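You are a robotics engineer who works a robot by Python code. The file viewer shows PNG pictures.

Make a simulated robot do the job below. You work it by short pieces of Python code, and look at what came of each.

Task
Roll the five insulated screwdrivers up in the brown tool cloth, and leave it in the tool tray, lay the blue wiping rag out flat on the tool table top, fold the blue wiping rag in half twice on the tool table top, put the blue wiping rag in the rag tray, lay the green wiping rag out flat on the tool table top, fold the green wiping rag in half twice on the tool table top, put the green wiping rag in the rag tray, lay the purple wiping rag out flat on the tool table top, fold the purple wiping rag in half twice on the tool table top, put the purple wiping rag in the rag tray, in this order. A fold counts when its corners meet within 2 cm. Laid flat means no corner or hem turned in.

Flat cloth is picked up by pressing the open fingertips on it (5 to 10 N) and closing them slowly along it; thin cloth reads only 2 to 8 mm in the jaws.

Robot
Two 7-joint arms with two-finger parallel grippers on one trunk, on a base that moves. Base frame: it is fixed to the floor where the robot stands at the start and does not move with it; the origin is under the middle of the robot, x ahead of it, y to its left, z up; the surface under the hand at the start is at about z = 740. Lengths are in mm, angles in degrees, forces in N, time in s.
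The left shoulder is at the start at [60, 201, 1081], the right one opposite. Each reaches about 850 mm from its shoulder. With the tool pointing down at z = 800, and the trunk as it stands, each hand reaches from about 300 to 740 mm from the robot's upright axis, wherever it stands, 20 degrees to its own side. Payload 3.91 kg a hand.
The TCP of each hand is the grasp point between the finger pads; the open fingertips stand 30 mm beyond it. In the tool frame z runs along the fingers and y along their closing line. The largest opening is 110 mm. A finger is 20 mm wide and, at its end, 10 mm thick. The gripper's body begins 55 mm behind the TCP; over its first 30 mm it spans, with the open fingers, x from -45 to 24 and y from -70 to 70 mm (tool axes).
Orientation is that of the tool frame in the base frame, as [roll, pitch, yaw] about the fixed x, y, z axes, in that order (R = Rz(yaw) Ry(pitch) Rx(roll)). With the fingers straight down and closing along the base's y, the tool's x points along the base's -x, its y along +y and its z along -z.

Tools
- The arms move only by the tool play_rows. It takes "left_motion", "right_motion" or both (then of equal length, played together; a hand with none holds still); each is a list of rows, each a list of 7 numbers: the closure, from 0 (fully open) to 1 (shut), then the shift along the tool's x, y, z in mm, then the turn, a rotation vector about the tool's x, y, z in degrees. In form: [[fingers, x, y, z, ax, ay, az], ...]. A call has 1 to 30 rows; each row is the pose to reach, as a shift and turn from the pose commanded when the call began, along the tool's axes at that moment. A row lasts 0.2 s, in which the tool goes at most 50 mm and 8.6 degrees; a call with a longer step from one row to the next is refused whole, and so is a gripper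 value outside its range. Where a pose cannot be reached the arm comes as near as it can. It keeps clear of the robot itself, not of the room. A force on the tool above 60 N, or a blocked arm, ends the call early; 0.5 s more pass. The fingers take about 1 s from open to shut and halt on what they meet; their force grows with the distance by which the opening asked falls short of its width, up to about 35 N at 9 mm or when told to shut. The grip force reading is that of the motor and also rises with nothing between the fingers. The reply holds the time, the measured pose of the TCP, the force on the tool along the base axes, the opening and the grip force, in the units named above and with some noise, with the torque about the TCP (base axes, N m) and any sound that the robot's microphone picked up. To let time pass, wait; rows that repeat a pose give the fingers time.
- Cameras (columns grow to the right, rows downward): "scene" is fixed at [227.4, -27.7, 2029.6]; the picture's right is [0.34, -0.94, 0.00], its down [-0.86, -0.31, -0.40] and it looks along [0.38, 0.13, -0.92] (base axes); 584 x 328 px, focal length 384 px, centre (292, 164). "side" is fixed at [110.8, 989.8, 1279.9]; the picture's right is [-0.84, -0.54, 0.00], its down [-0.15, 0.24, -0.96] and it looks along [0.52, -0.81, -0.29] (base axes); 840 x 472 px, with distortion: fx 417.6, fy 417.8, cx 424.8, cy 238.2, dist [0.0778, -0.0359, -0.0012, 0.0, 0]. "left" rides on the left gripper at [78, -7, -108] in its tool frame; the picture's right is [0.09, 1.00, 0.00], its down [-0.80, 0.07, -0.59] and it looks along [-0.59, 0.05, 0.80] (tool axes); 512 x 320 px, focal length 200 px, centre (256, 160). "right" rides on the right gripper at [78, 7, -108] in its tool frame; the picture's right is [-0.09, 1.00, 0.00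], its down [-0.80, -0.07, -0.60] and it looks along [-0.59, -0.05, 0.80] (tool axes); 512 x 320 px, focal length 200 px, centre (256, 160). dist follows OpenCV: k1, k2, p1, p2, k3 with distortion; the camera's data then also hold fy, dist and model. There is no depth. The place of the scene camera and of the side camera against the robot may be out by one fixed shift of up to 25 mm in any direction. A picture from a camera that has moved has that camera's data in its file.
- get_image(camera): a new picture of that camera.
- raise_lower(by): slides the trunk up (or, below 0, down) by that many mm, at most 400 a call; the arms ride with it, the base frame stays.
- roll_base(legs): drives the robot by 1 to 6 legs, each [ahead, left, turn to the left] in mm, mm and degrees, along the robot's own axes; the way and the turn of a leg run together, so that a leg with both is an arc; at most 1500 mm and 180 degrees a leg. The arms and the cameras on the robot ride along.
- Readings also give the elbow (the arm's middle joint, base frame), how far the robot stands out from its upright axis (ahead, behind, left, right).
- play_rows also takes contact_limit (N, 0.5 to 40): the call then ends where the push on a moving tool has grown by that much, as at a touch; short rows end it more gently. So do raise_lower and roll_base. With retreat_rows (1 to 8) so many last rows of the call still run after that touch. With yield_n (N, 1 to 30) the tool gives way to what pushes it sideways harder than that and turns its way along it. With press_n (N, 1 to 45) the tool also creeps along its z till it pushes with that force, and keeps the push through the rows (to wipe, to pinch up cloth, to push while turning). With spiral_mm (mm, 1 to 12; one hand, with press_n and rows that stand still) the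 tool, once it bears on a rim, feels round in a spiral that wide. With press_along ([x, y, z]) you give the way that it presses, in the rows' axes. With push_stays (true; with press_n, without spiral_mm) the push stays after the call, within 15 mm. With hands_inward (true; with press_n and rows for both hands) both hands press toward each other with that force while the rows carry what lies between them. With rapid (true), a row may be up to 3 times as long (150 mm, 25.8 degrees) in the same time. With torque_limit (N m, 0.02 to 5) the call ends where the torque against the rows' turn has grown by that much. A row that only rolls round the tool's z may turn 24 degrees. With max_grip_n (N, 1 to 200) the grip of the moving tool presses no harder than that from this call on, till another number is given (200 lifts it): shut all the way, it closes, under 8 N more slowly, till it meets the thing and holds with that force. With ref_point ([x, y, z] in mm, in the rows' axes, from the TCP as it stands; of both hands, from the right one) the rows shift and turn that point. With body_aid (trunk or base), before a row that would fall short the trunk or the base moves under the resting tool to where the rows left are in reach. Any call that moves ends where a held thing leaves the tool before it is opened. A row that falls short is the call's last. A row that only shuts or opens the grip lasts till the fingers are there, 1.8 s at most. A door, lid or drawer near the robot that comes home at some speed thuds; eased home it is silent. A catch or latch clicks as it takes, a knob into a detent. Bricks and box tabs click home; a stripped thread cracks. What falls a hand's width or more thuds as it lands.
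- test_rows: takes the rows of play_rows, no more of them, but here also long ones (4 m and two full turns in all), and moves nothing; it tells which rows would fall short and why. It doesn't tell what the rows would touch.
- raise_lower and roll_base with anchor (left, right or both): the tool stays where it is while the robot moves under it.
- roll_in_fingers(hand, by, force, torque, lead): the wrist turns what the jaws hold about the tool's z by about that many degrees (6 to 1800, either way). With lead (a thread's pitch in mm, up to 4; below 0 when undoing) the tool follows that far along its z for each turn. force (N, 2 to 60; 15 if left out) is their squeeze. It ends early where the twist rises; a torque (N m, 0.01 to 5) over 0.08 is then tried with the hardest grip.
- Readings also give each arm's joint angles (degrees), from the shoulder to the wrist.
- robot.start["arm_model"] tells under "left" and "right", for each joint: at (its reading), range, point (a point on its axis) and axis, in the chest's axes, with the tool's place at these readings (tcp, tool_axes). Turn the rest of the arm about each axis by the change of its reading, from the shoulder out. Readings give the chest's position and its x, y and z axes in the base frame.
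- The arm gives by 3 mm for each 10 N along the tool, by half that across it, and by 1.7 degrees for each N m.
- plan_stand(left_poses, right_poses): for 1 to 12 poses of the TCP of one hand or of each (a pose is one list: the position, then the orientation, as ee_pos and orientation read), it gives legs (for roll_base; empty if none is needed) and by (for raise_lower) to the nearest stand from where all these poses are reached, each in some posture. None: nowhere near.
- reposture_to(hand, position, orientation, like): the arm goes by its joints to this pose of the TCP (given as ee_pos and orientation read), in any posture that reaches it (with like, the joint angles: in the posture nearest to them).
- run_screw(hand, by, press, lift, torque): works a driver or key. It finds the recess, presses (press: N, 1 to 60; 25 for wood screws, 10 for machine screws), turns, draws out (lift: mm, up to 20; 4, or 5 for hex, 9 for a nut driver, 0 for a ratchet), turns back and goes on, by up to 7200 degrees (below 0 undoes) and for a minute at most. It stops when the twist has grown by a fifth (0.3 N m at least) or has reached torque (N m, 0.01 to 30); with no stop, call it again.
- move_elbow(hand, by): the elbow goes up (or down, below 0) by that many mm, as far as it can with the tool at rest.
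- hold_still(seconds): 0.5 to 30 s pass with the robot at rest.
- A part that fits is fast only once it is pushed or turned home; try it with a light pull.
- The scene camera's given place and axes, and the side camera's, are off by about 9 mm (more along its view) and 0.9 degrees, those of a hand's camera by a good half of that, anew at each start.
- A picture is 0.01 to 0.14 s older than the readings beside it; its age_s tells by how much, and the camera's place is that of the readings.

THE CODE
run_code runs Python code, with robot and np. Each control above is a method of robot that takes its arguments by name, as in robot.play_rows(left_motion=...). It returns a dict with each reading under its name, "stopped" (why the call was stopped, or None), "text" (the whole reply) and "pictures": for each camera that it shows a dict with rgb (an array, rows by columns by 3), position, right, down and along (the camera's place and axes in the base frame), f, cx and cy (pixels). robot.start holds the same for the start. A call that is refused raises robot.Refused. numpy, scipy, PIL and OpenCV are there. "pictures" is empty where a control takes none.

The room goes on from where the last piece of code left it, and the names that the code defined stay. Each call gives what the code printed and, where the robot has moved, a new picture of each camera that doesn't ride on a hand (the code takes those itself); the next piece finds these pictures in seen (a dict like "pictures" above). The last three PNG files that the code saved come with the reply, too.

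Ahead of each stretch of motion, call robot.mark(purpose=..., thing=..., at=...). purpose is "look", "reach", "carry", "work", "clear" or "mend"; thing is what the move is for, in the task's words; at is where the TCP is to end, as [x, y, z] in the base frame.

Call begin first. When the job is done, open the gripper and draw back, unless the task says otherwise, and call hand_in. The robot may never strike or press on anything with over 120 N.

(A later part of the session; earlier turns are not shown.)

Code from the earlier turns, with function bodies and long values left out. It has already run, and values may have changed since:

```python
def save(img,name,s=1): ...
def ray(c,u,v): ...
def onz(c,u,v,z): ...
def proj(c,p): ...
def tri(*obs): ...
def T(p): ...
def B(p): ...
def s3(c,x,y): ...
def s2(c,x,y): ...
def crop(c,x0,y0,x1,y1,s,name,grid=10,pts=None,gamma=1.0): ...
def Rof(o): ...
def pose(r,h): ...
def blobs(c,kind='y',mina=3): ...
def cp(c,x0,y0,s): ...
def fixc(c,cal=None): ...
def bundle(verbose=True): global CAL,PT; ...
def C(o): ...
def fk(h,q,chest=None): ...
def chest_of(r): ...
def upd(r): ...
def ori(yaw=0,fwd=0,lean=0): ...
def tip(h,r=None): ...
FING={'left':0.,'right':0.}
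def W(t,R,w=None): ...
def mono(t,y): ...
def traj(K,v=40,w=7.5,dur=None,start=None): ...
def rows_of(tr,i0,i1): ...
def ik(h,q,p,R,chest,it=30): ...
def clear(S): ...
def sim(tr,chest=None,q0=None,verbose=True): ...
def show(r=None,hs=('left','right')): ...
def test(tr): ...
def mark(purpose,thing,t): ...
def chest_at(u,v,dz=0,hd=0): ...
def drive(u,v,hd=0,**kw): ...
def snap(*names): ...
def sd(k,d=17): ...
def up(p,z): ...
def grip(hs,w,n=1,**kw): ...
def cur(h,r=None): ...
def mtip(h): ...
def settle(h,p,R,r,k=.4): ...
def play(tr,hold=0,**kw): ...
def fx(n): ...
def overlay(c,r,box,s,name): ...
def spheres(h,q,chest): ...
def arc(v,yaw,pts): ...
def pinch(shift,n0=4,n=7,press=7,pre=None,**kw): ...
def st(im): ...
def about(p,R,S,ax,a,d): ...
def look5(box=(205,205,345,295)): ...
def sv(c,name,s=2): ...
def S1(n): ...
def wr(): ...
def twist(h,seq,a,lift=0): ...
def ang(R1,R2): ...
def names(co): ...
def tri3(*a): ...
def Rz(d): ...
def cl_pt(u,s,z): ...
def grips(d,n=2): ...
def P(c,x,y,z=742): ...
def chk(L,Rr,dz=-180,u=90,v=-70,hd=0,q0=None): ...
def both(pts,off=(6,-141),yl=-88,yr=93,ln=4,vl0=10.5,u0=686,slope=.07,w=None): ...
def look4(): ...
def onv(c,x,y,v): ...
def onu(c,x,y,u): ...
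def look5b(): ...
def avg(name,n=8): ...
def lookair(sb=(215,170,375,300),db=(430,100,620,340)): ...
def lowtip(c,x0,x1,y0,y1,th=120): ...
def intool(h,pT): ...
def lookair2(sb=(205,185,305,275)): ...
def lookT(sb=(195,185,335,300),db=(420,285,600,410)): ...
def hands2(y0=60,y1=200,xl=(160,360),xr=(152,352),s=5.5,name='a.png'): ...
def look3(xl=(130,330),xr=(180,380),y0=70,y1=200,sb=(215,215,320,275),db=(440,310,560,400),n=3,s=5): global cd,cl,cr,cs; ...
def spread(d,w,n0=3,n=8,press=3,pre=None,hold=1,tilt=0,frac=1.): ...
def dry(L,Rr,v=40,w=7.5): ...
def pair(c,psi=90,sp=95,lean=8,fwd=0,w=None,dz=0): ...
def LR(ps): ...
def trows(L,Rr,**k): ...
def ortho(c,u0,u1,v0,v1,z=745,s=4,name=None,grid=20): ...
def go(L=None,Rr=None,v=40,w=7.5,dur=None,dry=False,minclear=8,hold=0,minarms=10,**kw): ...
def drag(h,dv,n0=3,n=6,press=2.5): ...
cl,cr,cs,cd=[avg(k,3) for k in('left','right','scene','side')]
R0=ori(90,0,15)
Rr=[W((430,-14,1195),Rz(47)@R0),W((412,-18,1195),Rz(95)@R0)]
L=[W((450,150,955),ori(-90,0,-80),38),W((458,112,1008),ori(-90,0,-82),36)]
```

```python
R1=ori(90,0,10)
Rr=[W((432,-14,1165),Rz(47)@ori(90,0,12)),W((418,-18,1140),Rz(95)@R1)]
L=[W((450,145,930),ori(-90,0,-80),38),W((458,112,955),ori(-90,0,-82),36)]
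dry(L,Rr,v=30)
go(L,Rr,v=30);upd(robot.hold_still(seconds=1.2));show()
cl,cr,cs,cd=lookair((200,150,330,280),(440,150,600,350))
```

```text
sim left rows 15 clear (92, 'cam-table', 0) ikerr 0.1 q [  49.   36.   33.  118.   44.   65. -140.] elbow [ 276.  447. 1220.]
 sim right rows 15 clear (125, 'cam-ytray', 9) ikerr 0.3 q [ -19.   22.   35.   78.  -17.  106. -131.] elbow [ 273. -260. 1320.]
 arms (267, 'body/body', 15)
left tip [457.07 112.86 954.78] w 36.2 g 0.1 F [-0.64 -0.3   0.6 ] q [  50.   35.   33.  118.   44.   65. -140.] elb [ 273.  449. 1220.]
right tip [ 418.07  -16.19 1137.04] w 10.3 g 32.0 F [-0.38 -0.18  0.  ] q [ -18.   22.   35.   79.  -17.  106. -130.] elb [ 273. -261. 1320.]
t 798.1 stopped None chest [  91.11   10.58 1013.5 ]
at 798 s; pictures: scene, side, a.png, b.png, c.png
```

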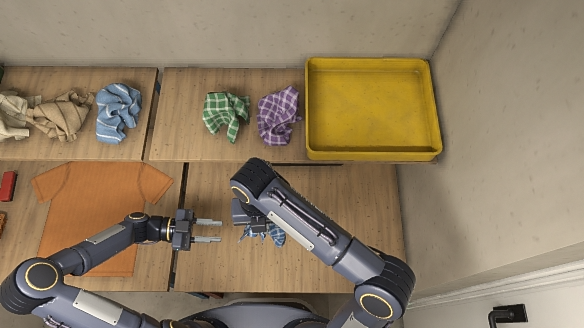

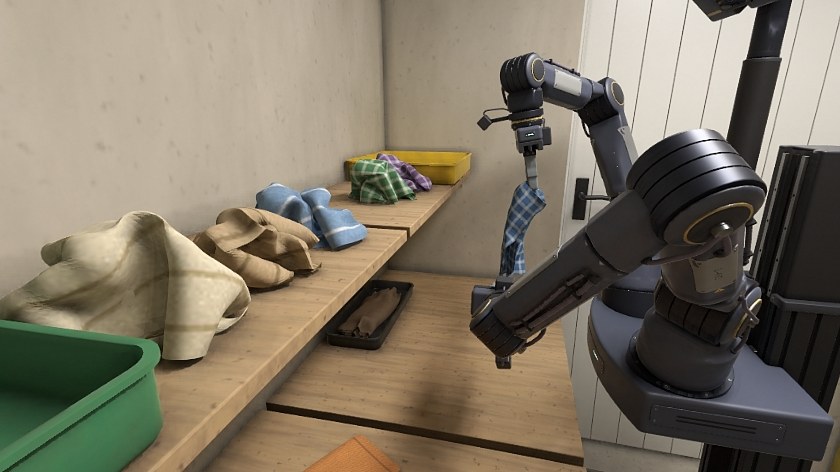

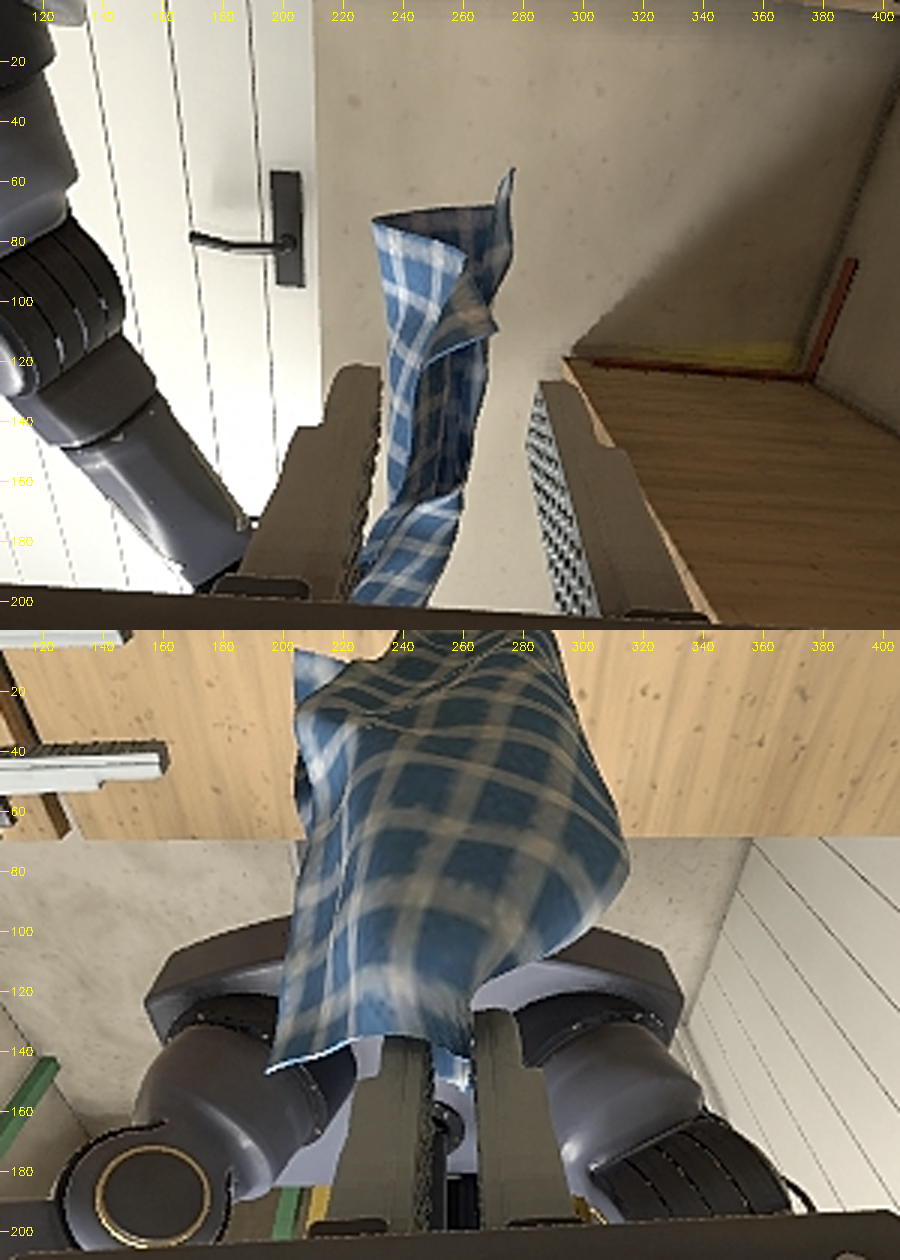

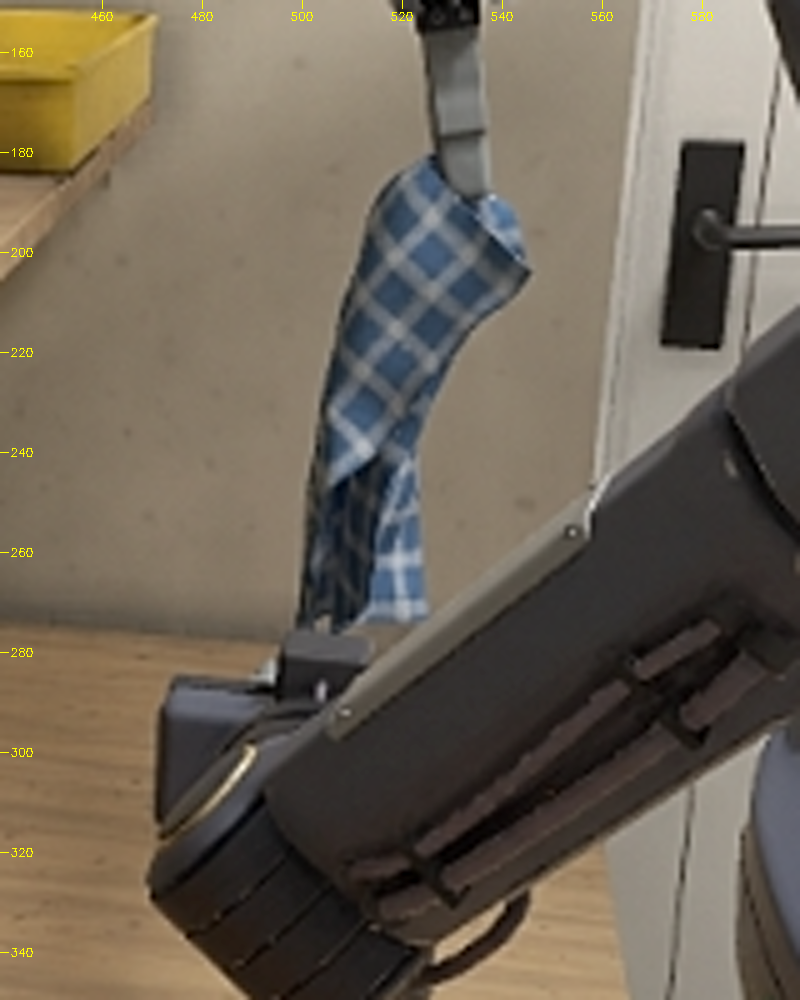

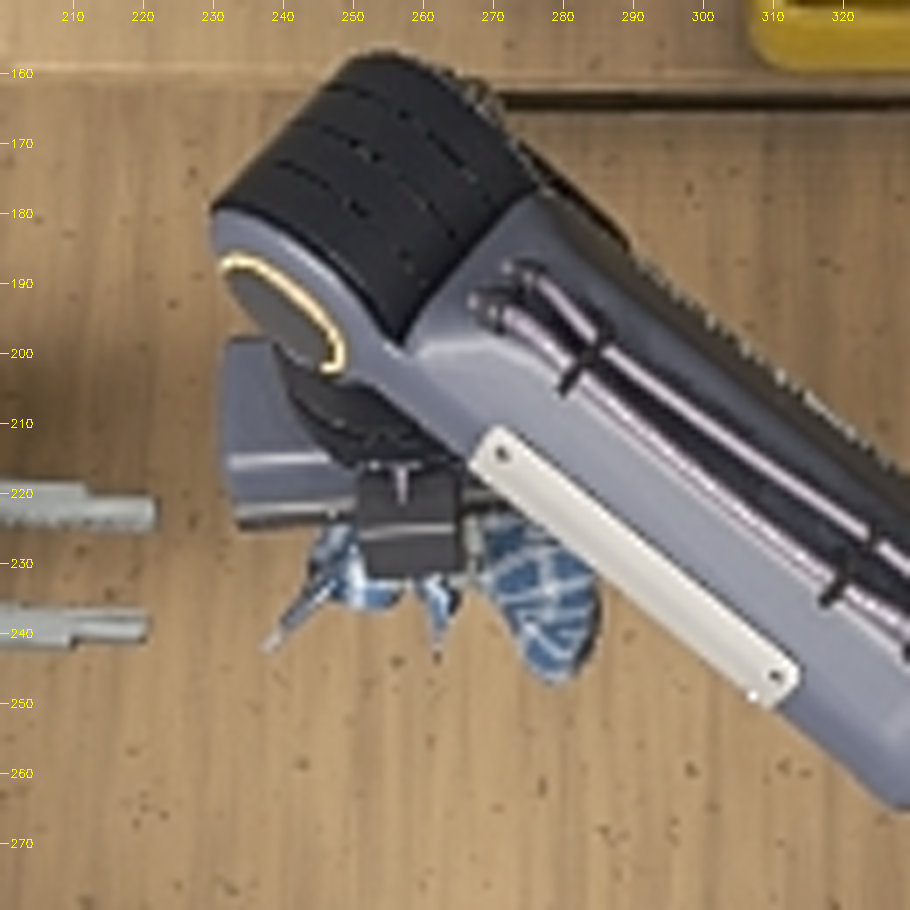

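```python
cl,cr=avg('left',3),avg('right',3)
crop(cl,210,45,310,175,8,'a.png');crop(cr,180,0,280,80,9,'b.png')
A=tri3((cl,271.5,109.5),(cr,204,6));print('A',A,tri((cl,271.5,109.5),(cr,204,6))[1])
for x,y in[(262,113),(250,120),(244,130),(243,145)]:
    print('vert edge',x,y,[onv(cl,x,y,v).round() for v in(55,45)])
for x,y in[(266,98),(261,88),(250,81)]:
    print('bottom',x,y,[onv(cl,x,y,v).round() for v in(35,20,0)])
for x,y in[(204,15),(204,25),(204,45),(212,10),(225,10),(235,6)]:
    print('r',x,y,[onu(cr,x,y,u).round() for u in(470,455,440)])
```

```text
A [472.63  46.16 950.42] [0.0, 0.0]
vert edge 262 113 [array([463.,  55., 952.]), array([463.,  45., 955.])]
vert edge 250 120 [array([452.,  55., 960.]), array([452.,  45., 963.])]
vert edge 244 130 [array([446.,  55., 971.]), array([446.,  45., 975.])]
vert edge 243 145 [array([446.,  55., 988.]), array([446.,  45., 992.])]
bottom 266 98 [array([467.,  35., 942.]), array([468.,  20., 944.]), array([469.,   0., 948.])]
bottom 261 88 [array([461.,  35., 932.]), array([461.,  20., 934.]), array([462.,   0., 937.])]
bottom 250 81 [array([449.,  35., 926.]), array([449.,  20., 928.]), array([449.,   0., 930.])]
r 204 15 [array([470.,  41., 986.]), array([455.,  58., 902.]), array([440.,  74., 818.])]
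r 204 25 [array([ 470.,   33., 1030.]), array([455.,  48., 960.]), array([440.,  62., 889.])]
r 204 45 [array([ 470.,   23., 1090.]), array([ 455.,   35., 1038.]), array([440.,  46., 986.])]
r 212 10 [array([470.,  36., 958.]), array([455.,  51., 866.]), array([440.,  66., 773.])]
r 225 10 [array([470.,  20., 958.]), array([455.,  30., 866.]), array([440.,  41., 773.])]
r 235 6 [array([470.,  10., 933.]), array([455.,  17., 832.]), array([440.,  24., 730.])]
at 798 s; pictures: a.png, b.png
```

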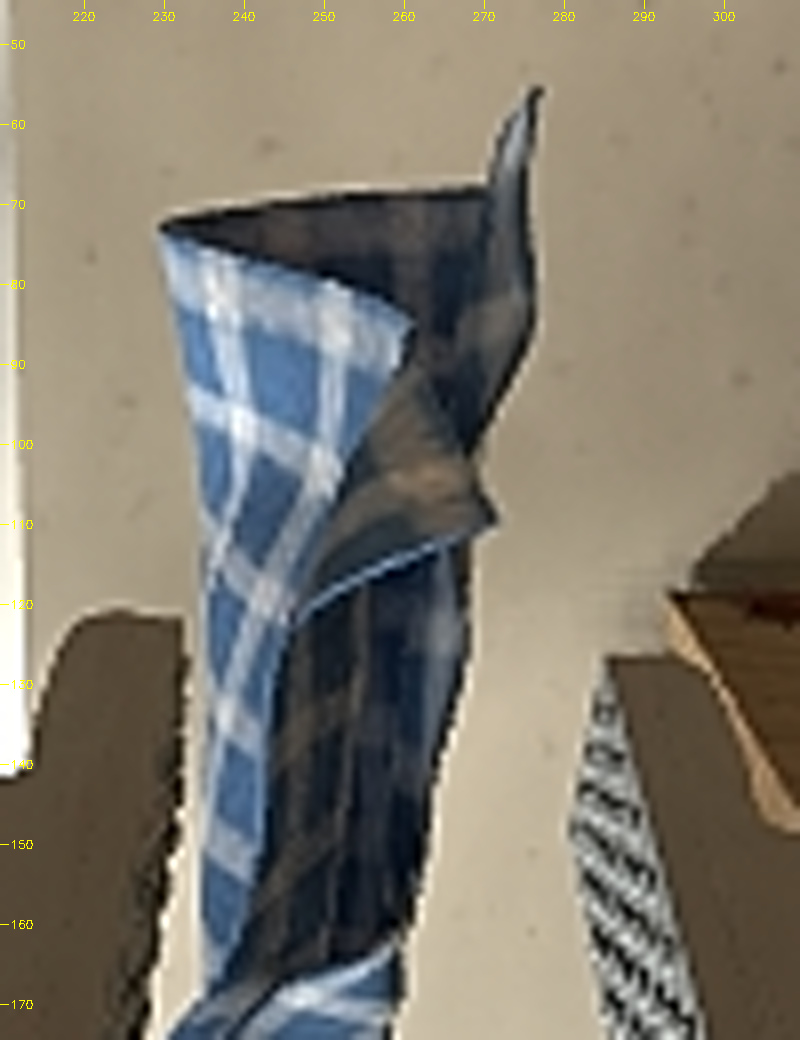

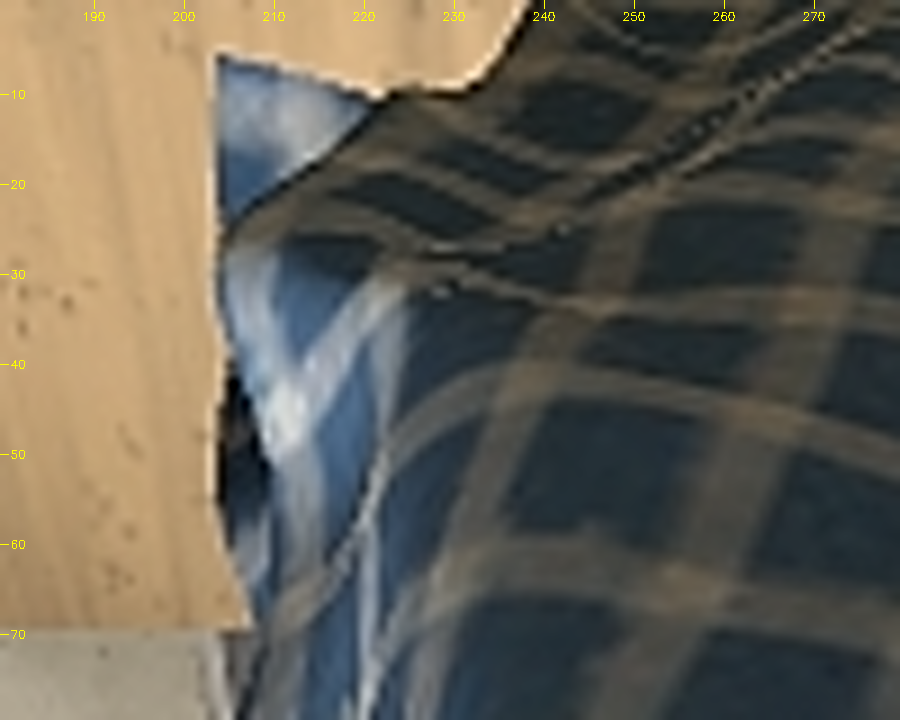

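```python
mark('mend','blue wiping rag',(459,54,957))
Rl=ori(-90,0,-82)
go([W((459,70,955),Rl,46),W((459,23,952),Rl,46)],None,v=22,hold=1)
cl=S1('left');crop(cl,190,40,330,200,6,'a.png')
grips({'left':22},1);grips({'left':0.6},3);show()
cl,cr=S1('left'),S1('right');crop(cl,190,40,330,200,6,'b.png');crop(cr,130,0,290,100,6,'c.png');
```

```text
left tip [458.3   23.65 953.78] w 7.7 g 18.2 F [-0.22  0.29  0.5 ] q [  40.   42.   38.  122.   53.   48. -143.] elb [ 322.  435. 1198.]
right tip [ 418.13  -16.31 1137.04] w 10.3 g 32.3 F [-0.05  0.44 -0.3 ] q [ -18.   22.   35.   79.  -17.  106. -130.] elb [ 273. -261. 1320.]
t 810.3 stopped None chest [  91.08   10.48 1013.5 ]
at 810 s; pictures: scene, side, a.png, b.png, c.png
```

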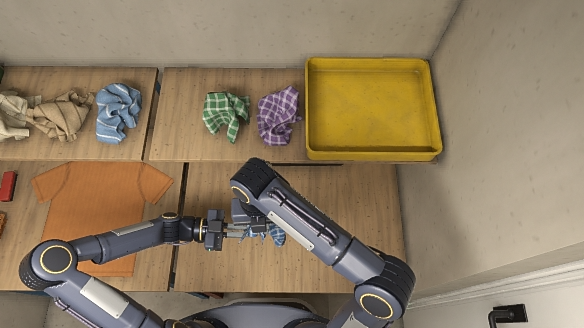

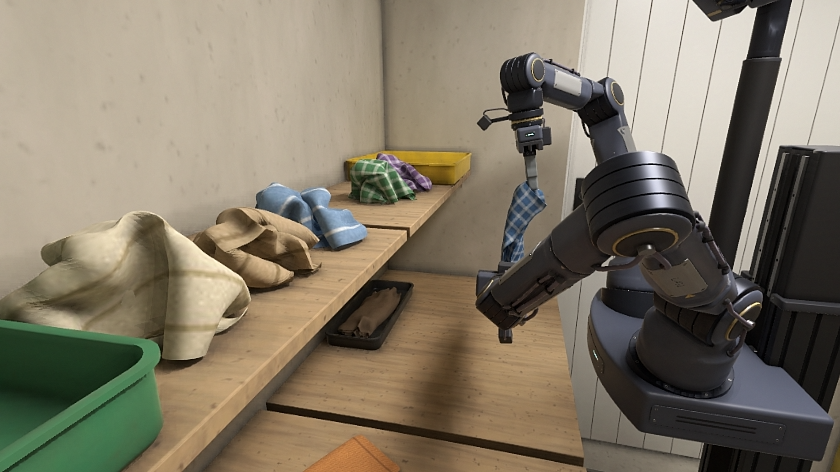

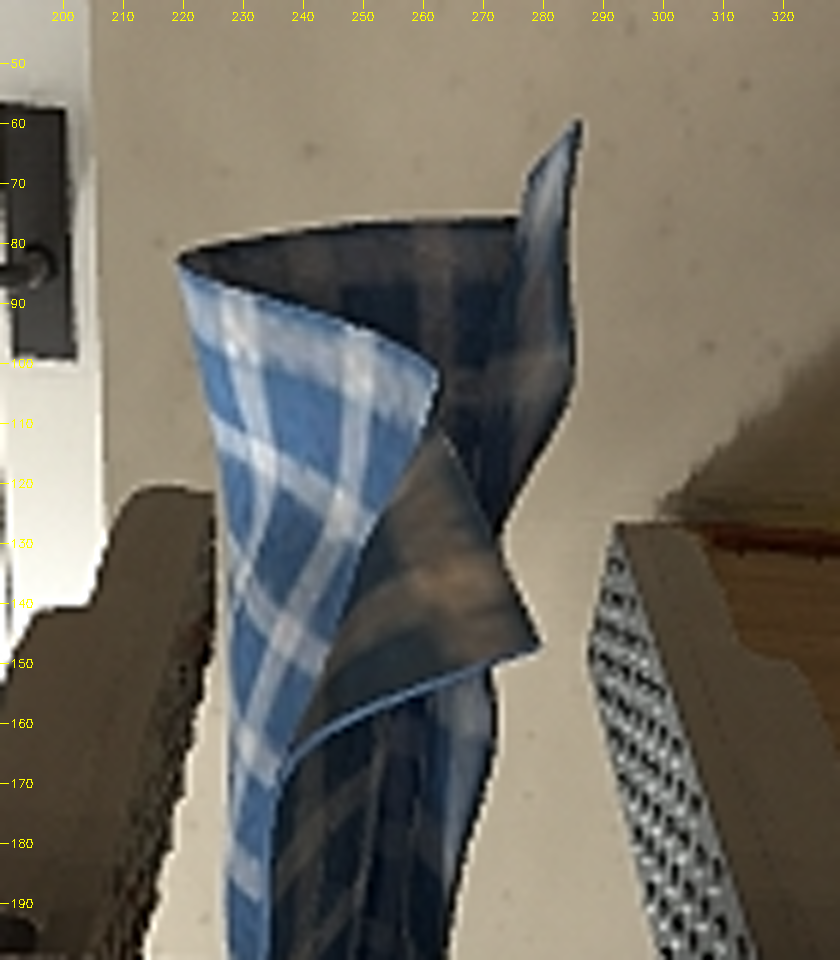

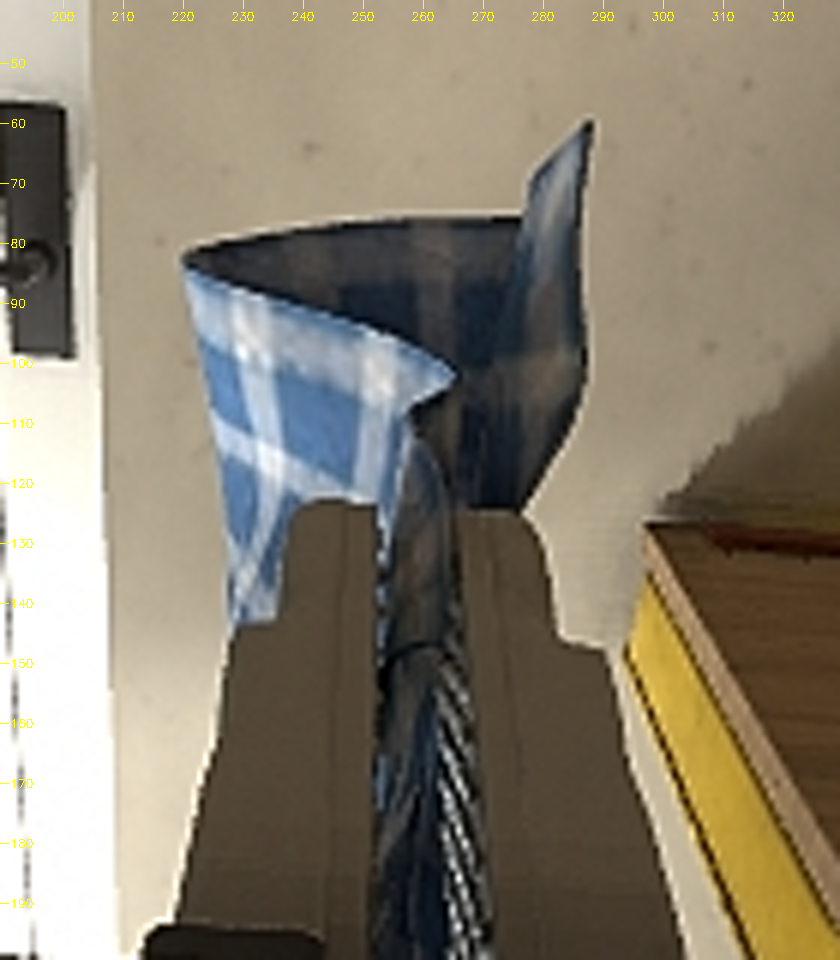

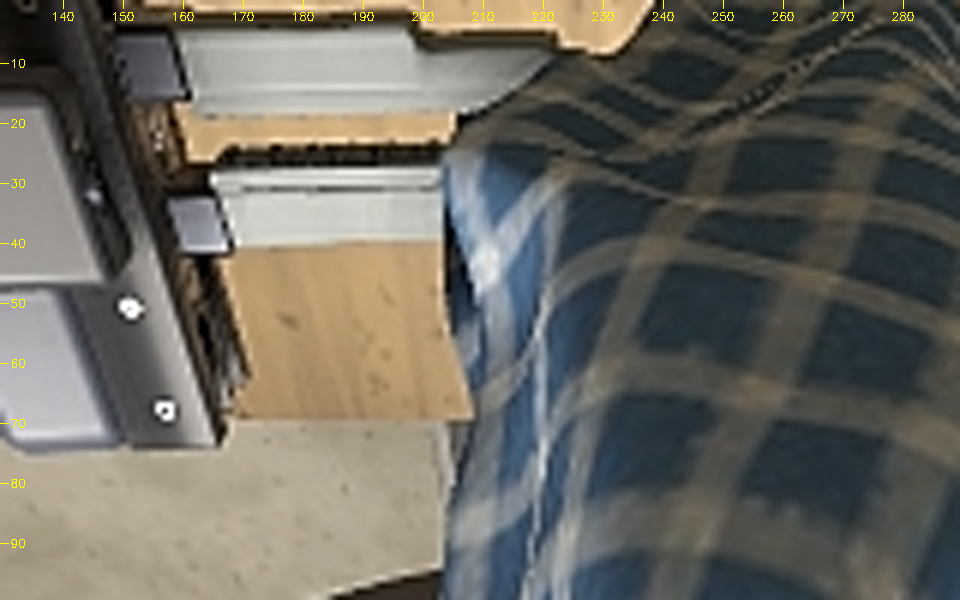

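```python
show();print(FING)
cl,cr,cs,cd=lookair((200,150,330,280),(440,150,600,350))
```

```text
left tip [458.3   23.65 953.78] w 7.7 g 18.2 F [-0.22  0.29  0.5 ] q [  40.   42.   38.  122.   53.   48. -143.] elb [ 322.  435. 1198.]
right tip [ 418.13  -16.31 1137.04] w 10.3 g 32.3 F [-0.05  0.44 -0.3 ] q [ -18.   22.   35.   79.  -17.  106. -130.] elb [ 273. -261. 1320.]
t 810.3 stopped None chest [  91.08   10.48 1013.5 ]
{'left': 0.9945454545454545, 'right': 1.0}
at 810 s; pictures: a.png, b.png, c.png
```

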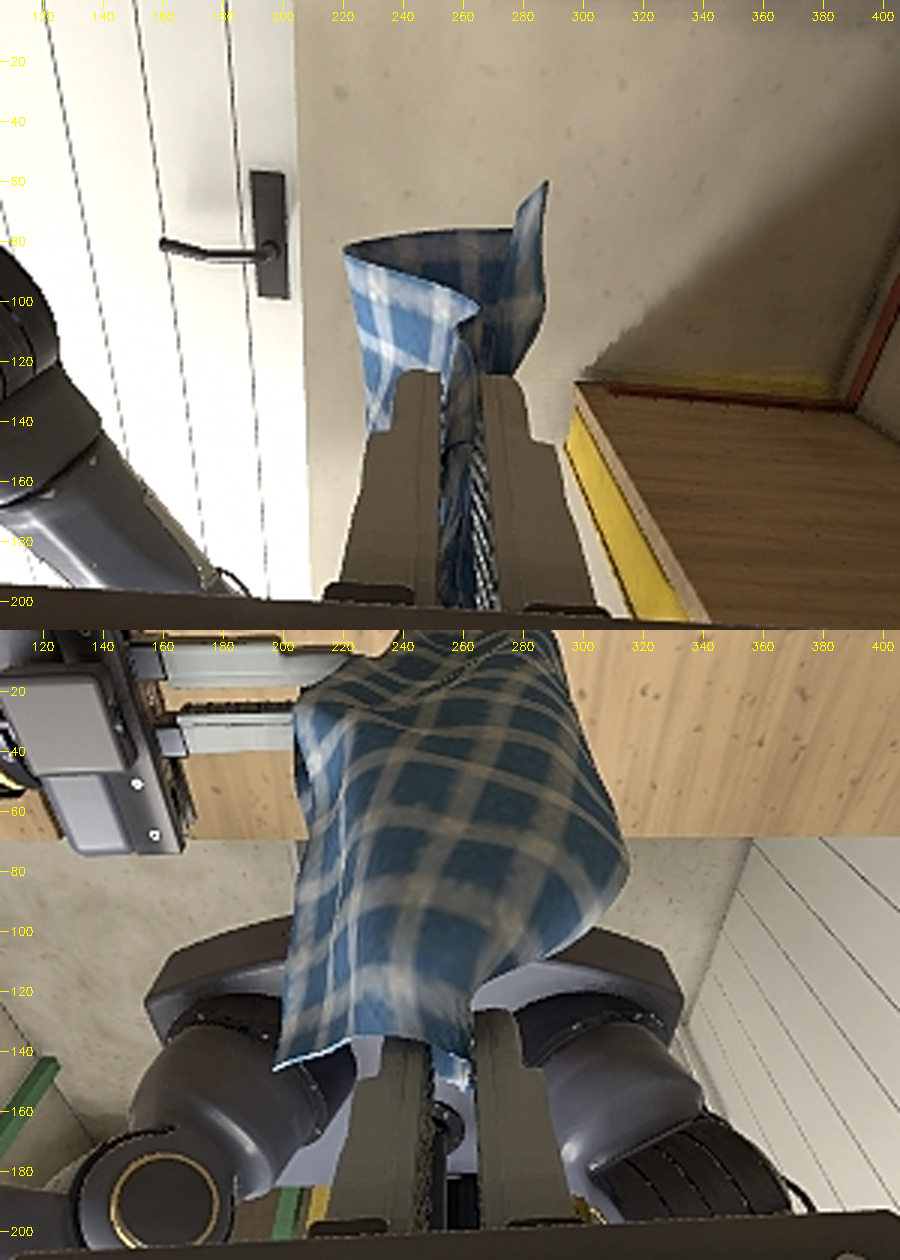

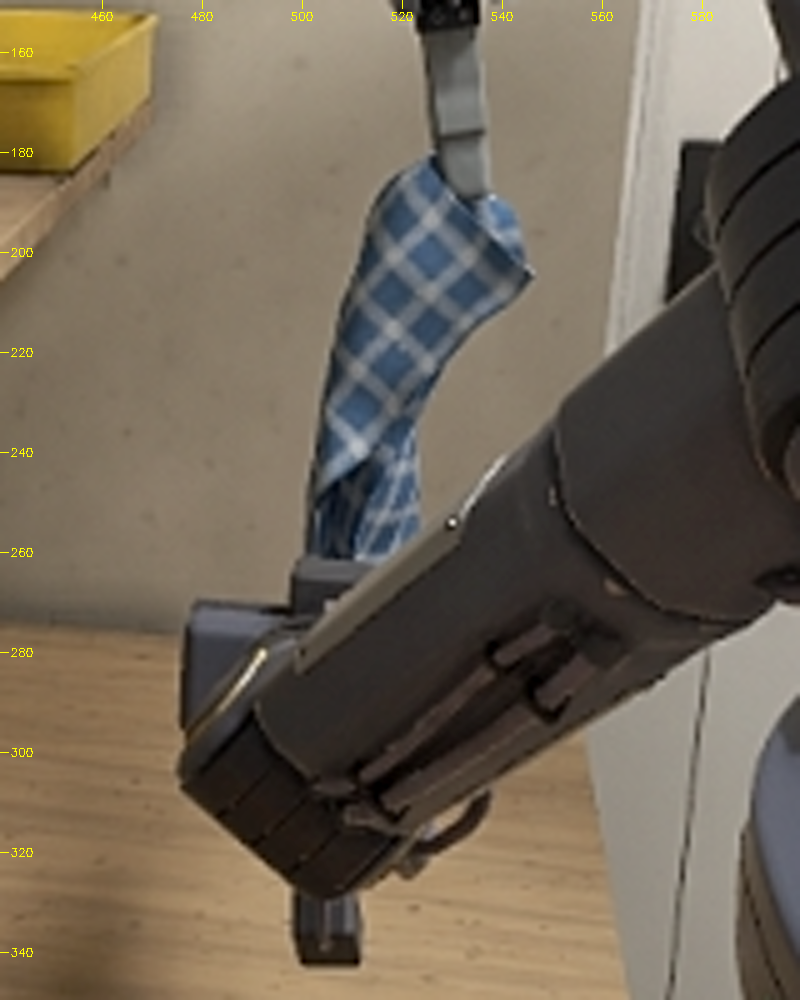

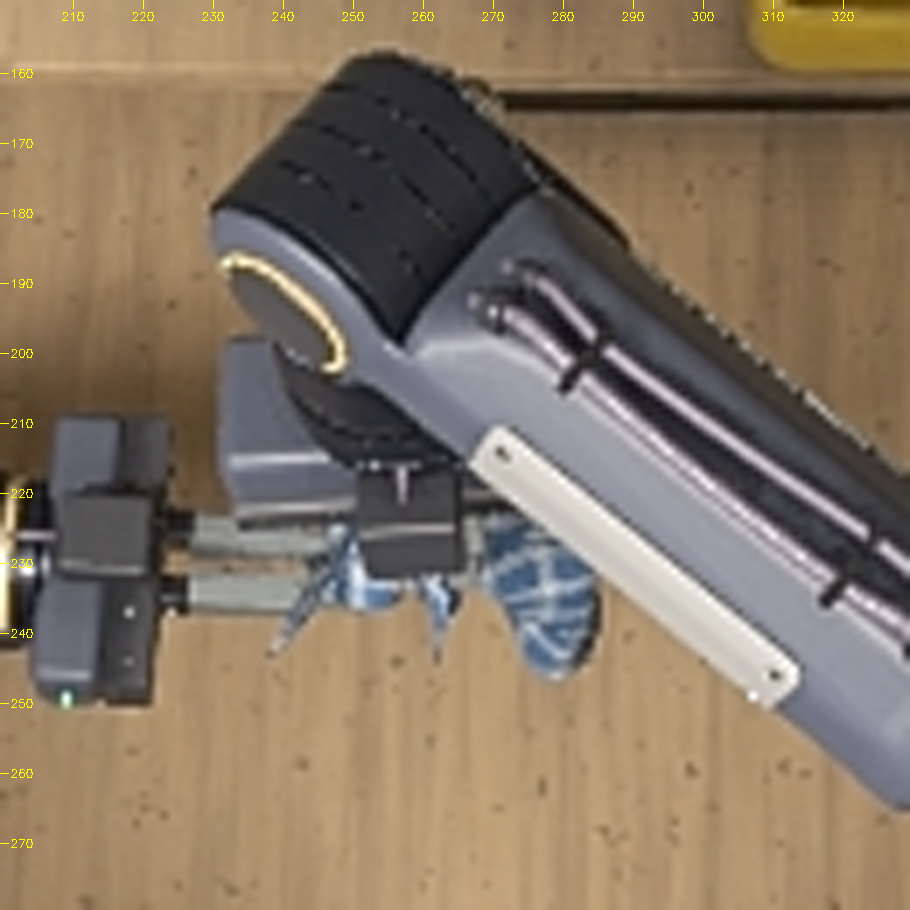

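```python
mark('mend','blue wiping rag',(445,10,1200))
L=[W((456,45,1010),ori(-90,0,-66)),W((450,55,1090),ori(-90,0,-42)),W((447,35,1150),ori(-90,0,-24)),W((445,10,1170),ori(-90,0,-15)),W((445,10,1170),ori(-90,0,-15))]
Rr=[W((424,-60,1130),Rz(68)@ori(90,0,14)),W((432,-105,1100),Rz(38)@ori(90,0,24)),W((438,-125,1065),Rz(14)@ori(90,0,40),0),W((440,-150,1040),ori(90,-4,58),34),W((442,-175,1015),ori(90,-10,78),34)]
dry(L,Rr,v=34)
```

```text
sim left rows 19 clear (73, 'body-shelf', 5) ikerr 0.2 q [ -8.  19.  47.  78. -17.  93. -37.] elbow [ 258.  308. 1318.]
 sim right rows 19 clear (23, 'wrist-wallR', 19) ikerr 0.3 q [  31.   19.   -1.  110.   45.   92. -129.] elbow [ 246. -354. 1293.]
 arms (157, 'body/body', 7)
at 810 s; pictures: none, as the robot has not moved
```

```python
Rr[-1]=W((442,-168,1015),ori(90,-10,78),34)
go(L,Rr,v=34);upd(robot.hold_still(seconds=1.5));show()
cl,cr,cs,cd=lookair((200,150,340,280),(440,150,600,350))
```

```text
left tip [ 444.9     9.09 1169.02] w 7.9 g 18.8 F [ 0.82 -0.08 -0.2 ] q [ -8.  19.  46.  78. -16.  93. -37.] elb [ 257.  307. 1315.]
right tip [ 442.   -168.09 1012.84] w 33.7 g 0.0 F [-0.67 -0.4  -0.4 ] q [  31.   19.   -0.  112.   46.   91. -130.] elb [ 244. -352. 1292.]
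t 817.0 stopped None chest [  90.97    9.88 1013.5 ]
at 819 s; pictures: scene, side, a.png, b.png, c.png
```

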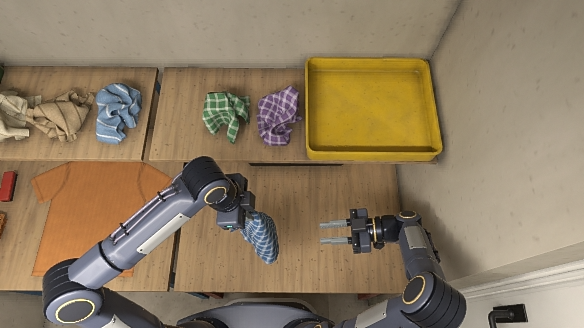

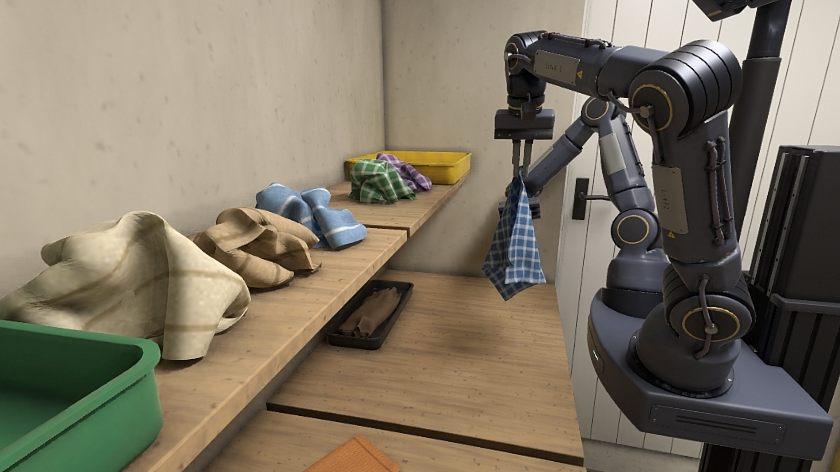

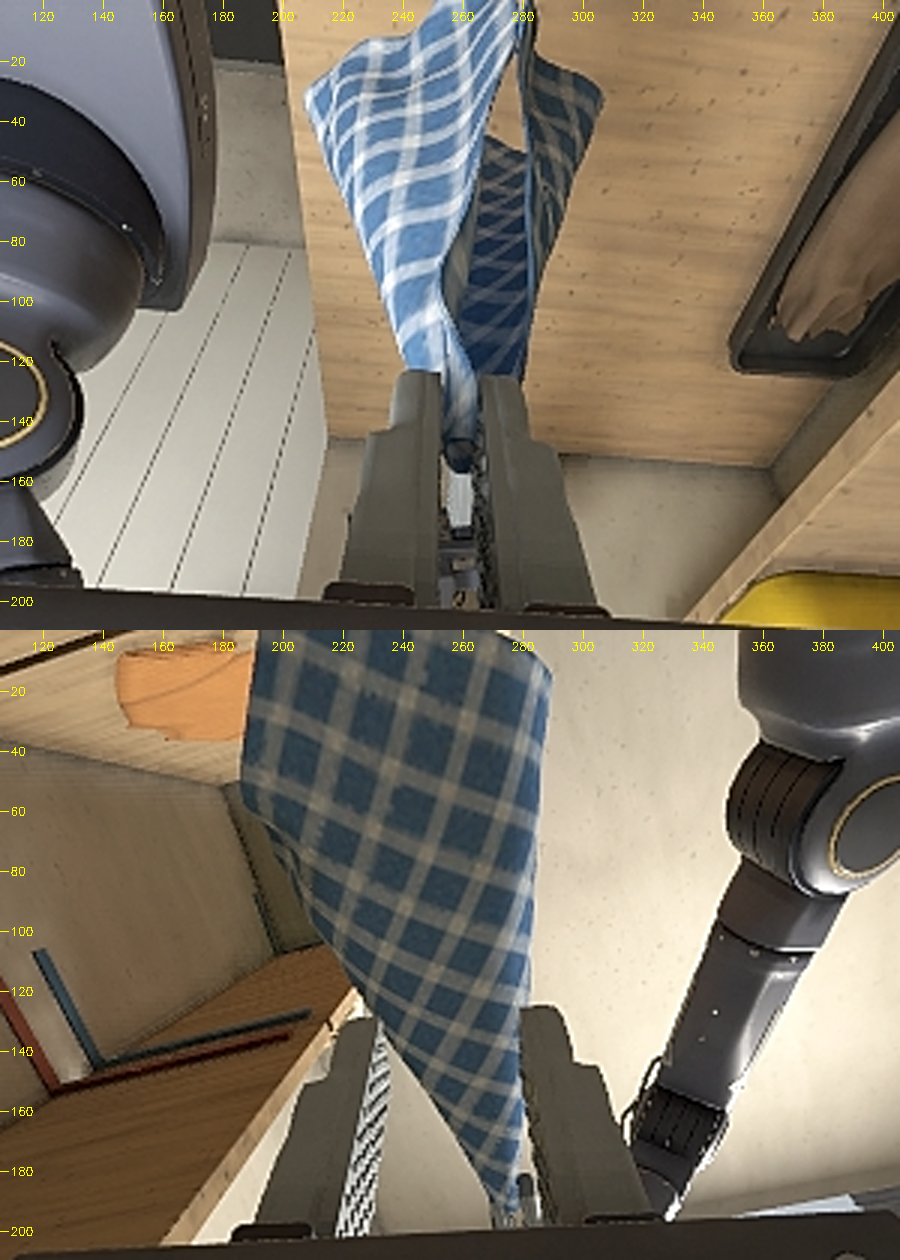

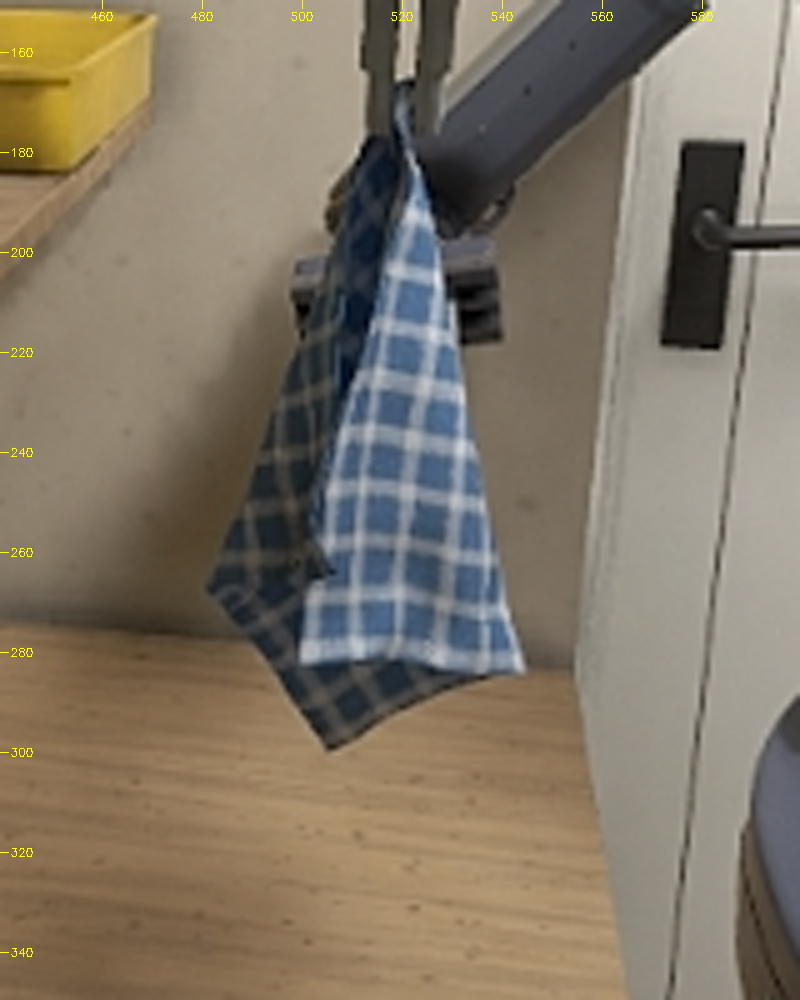

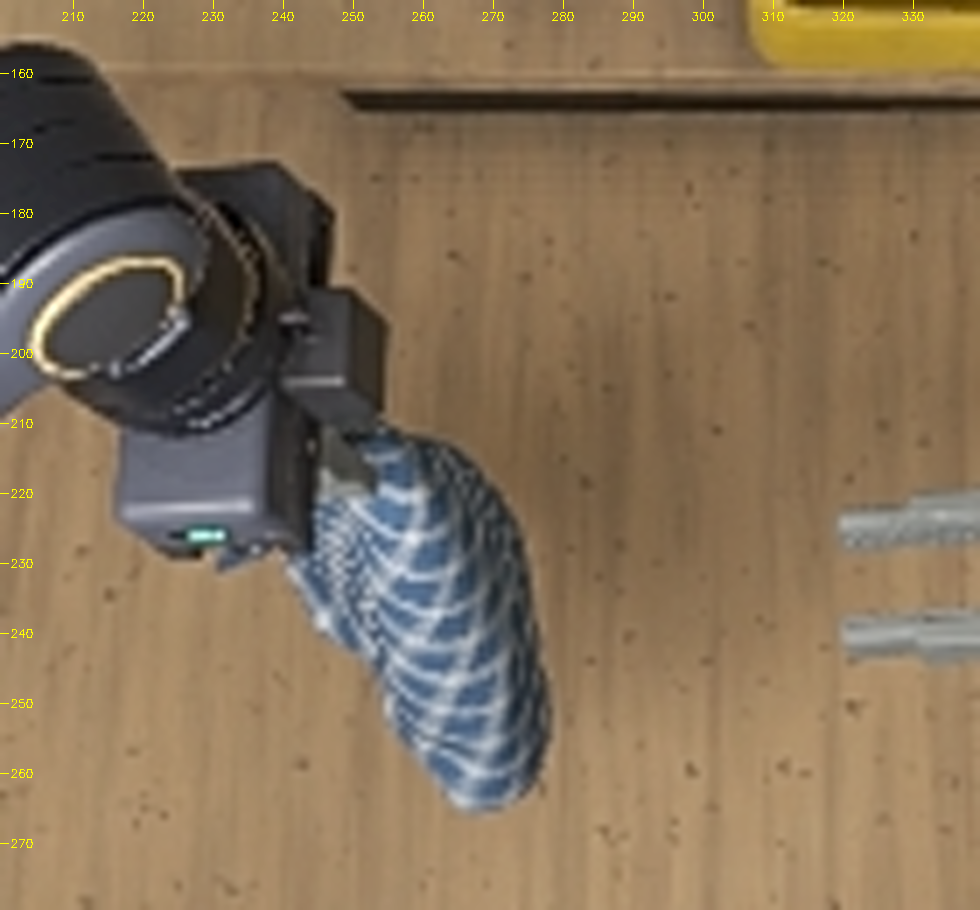

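```python
cl,cs,cd=[avg(k,3) for k in('left','scene','side')]
crop(cl,190,0,330,110,7.5,'a.png');crop(cd,470,220,555,310,11,'b.png');crop(cs,220,205,285,270,14,'c.png')
print('foldN',tri3((cl,207,33),(cd,544,284)),'foldF',tri3((cl,307,31),(cd,481,267)))
print('C1?',tri3((cs,231,230),(cd,500,282)),tri((cs,231,230),(cd,500,282))[1],'C2?',tri3((cs,231,230),(cd,505,264)),tri((cs,231,230),(cd,505,264))[1])
for v in(20,40,60,80,100): 
    p1=onv(cd,500,282,v);p2=onv(cd,505,264,v);print(v,p1.round(),proj(cl,B(p1)).round(),proj(cs,B(p1)).round(),p2.round(),proj(cl,B(p2)).round(),proj(cs,B(p2)).round())
```

```text
foldN [369.92 -15.12 919.74] foldF [515.18  13.25 956.1 ]
C1? [465.86  83.92 951.84] [4.6, 4.6] C2? [457.43  77.73 990.24] [5.3, 5.3]
20 [473.  20. 927.] [[279.  16.]] [[254. 228.]] [464.  20. 971.] [[274.  26.]] [[253. 227.]]
40 [472.  40. 935.] [[281.   0.]] [[247. 228.]] [464.  40. 978.] [[276.   9.]] [[245. 227.]]
60 [471.  60. 943.] [[284. -18.]] [[240. 227.]] [463.  60. 985.] [[279. -11.]] [[238. 227.]]
80 [470.  80. 951.] [[287. -40.]] [[233. 227.]] [463.  80. 992.] [[282. -34.]] [[230. 226.]]
100 [470. 100. 960.] [[291. -65.]] [[225. 226.]] [462. 100. 999.] [[286. -63.]] [[223. 226.]]
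at 824 s; pictures: a.png, b.png, c.png
```

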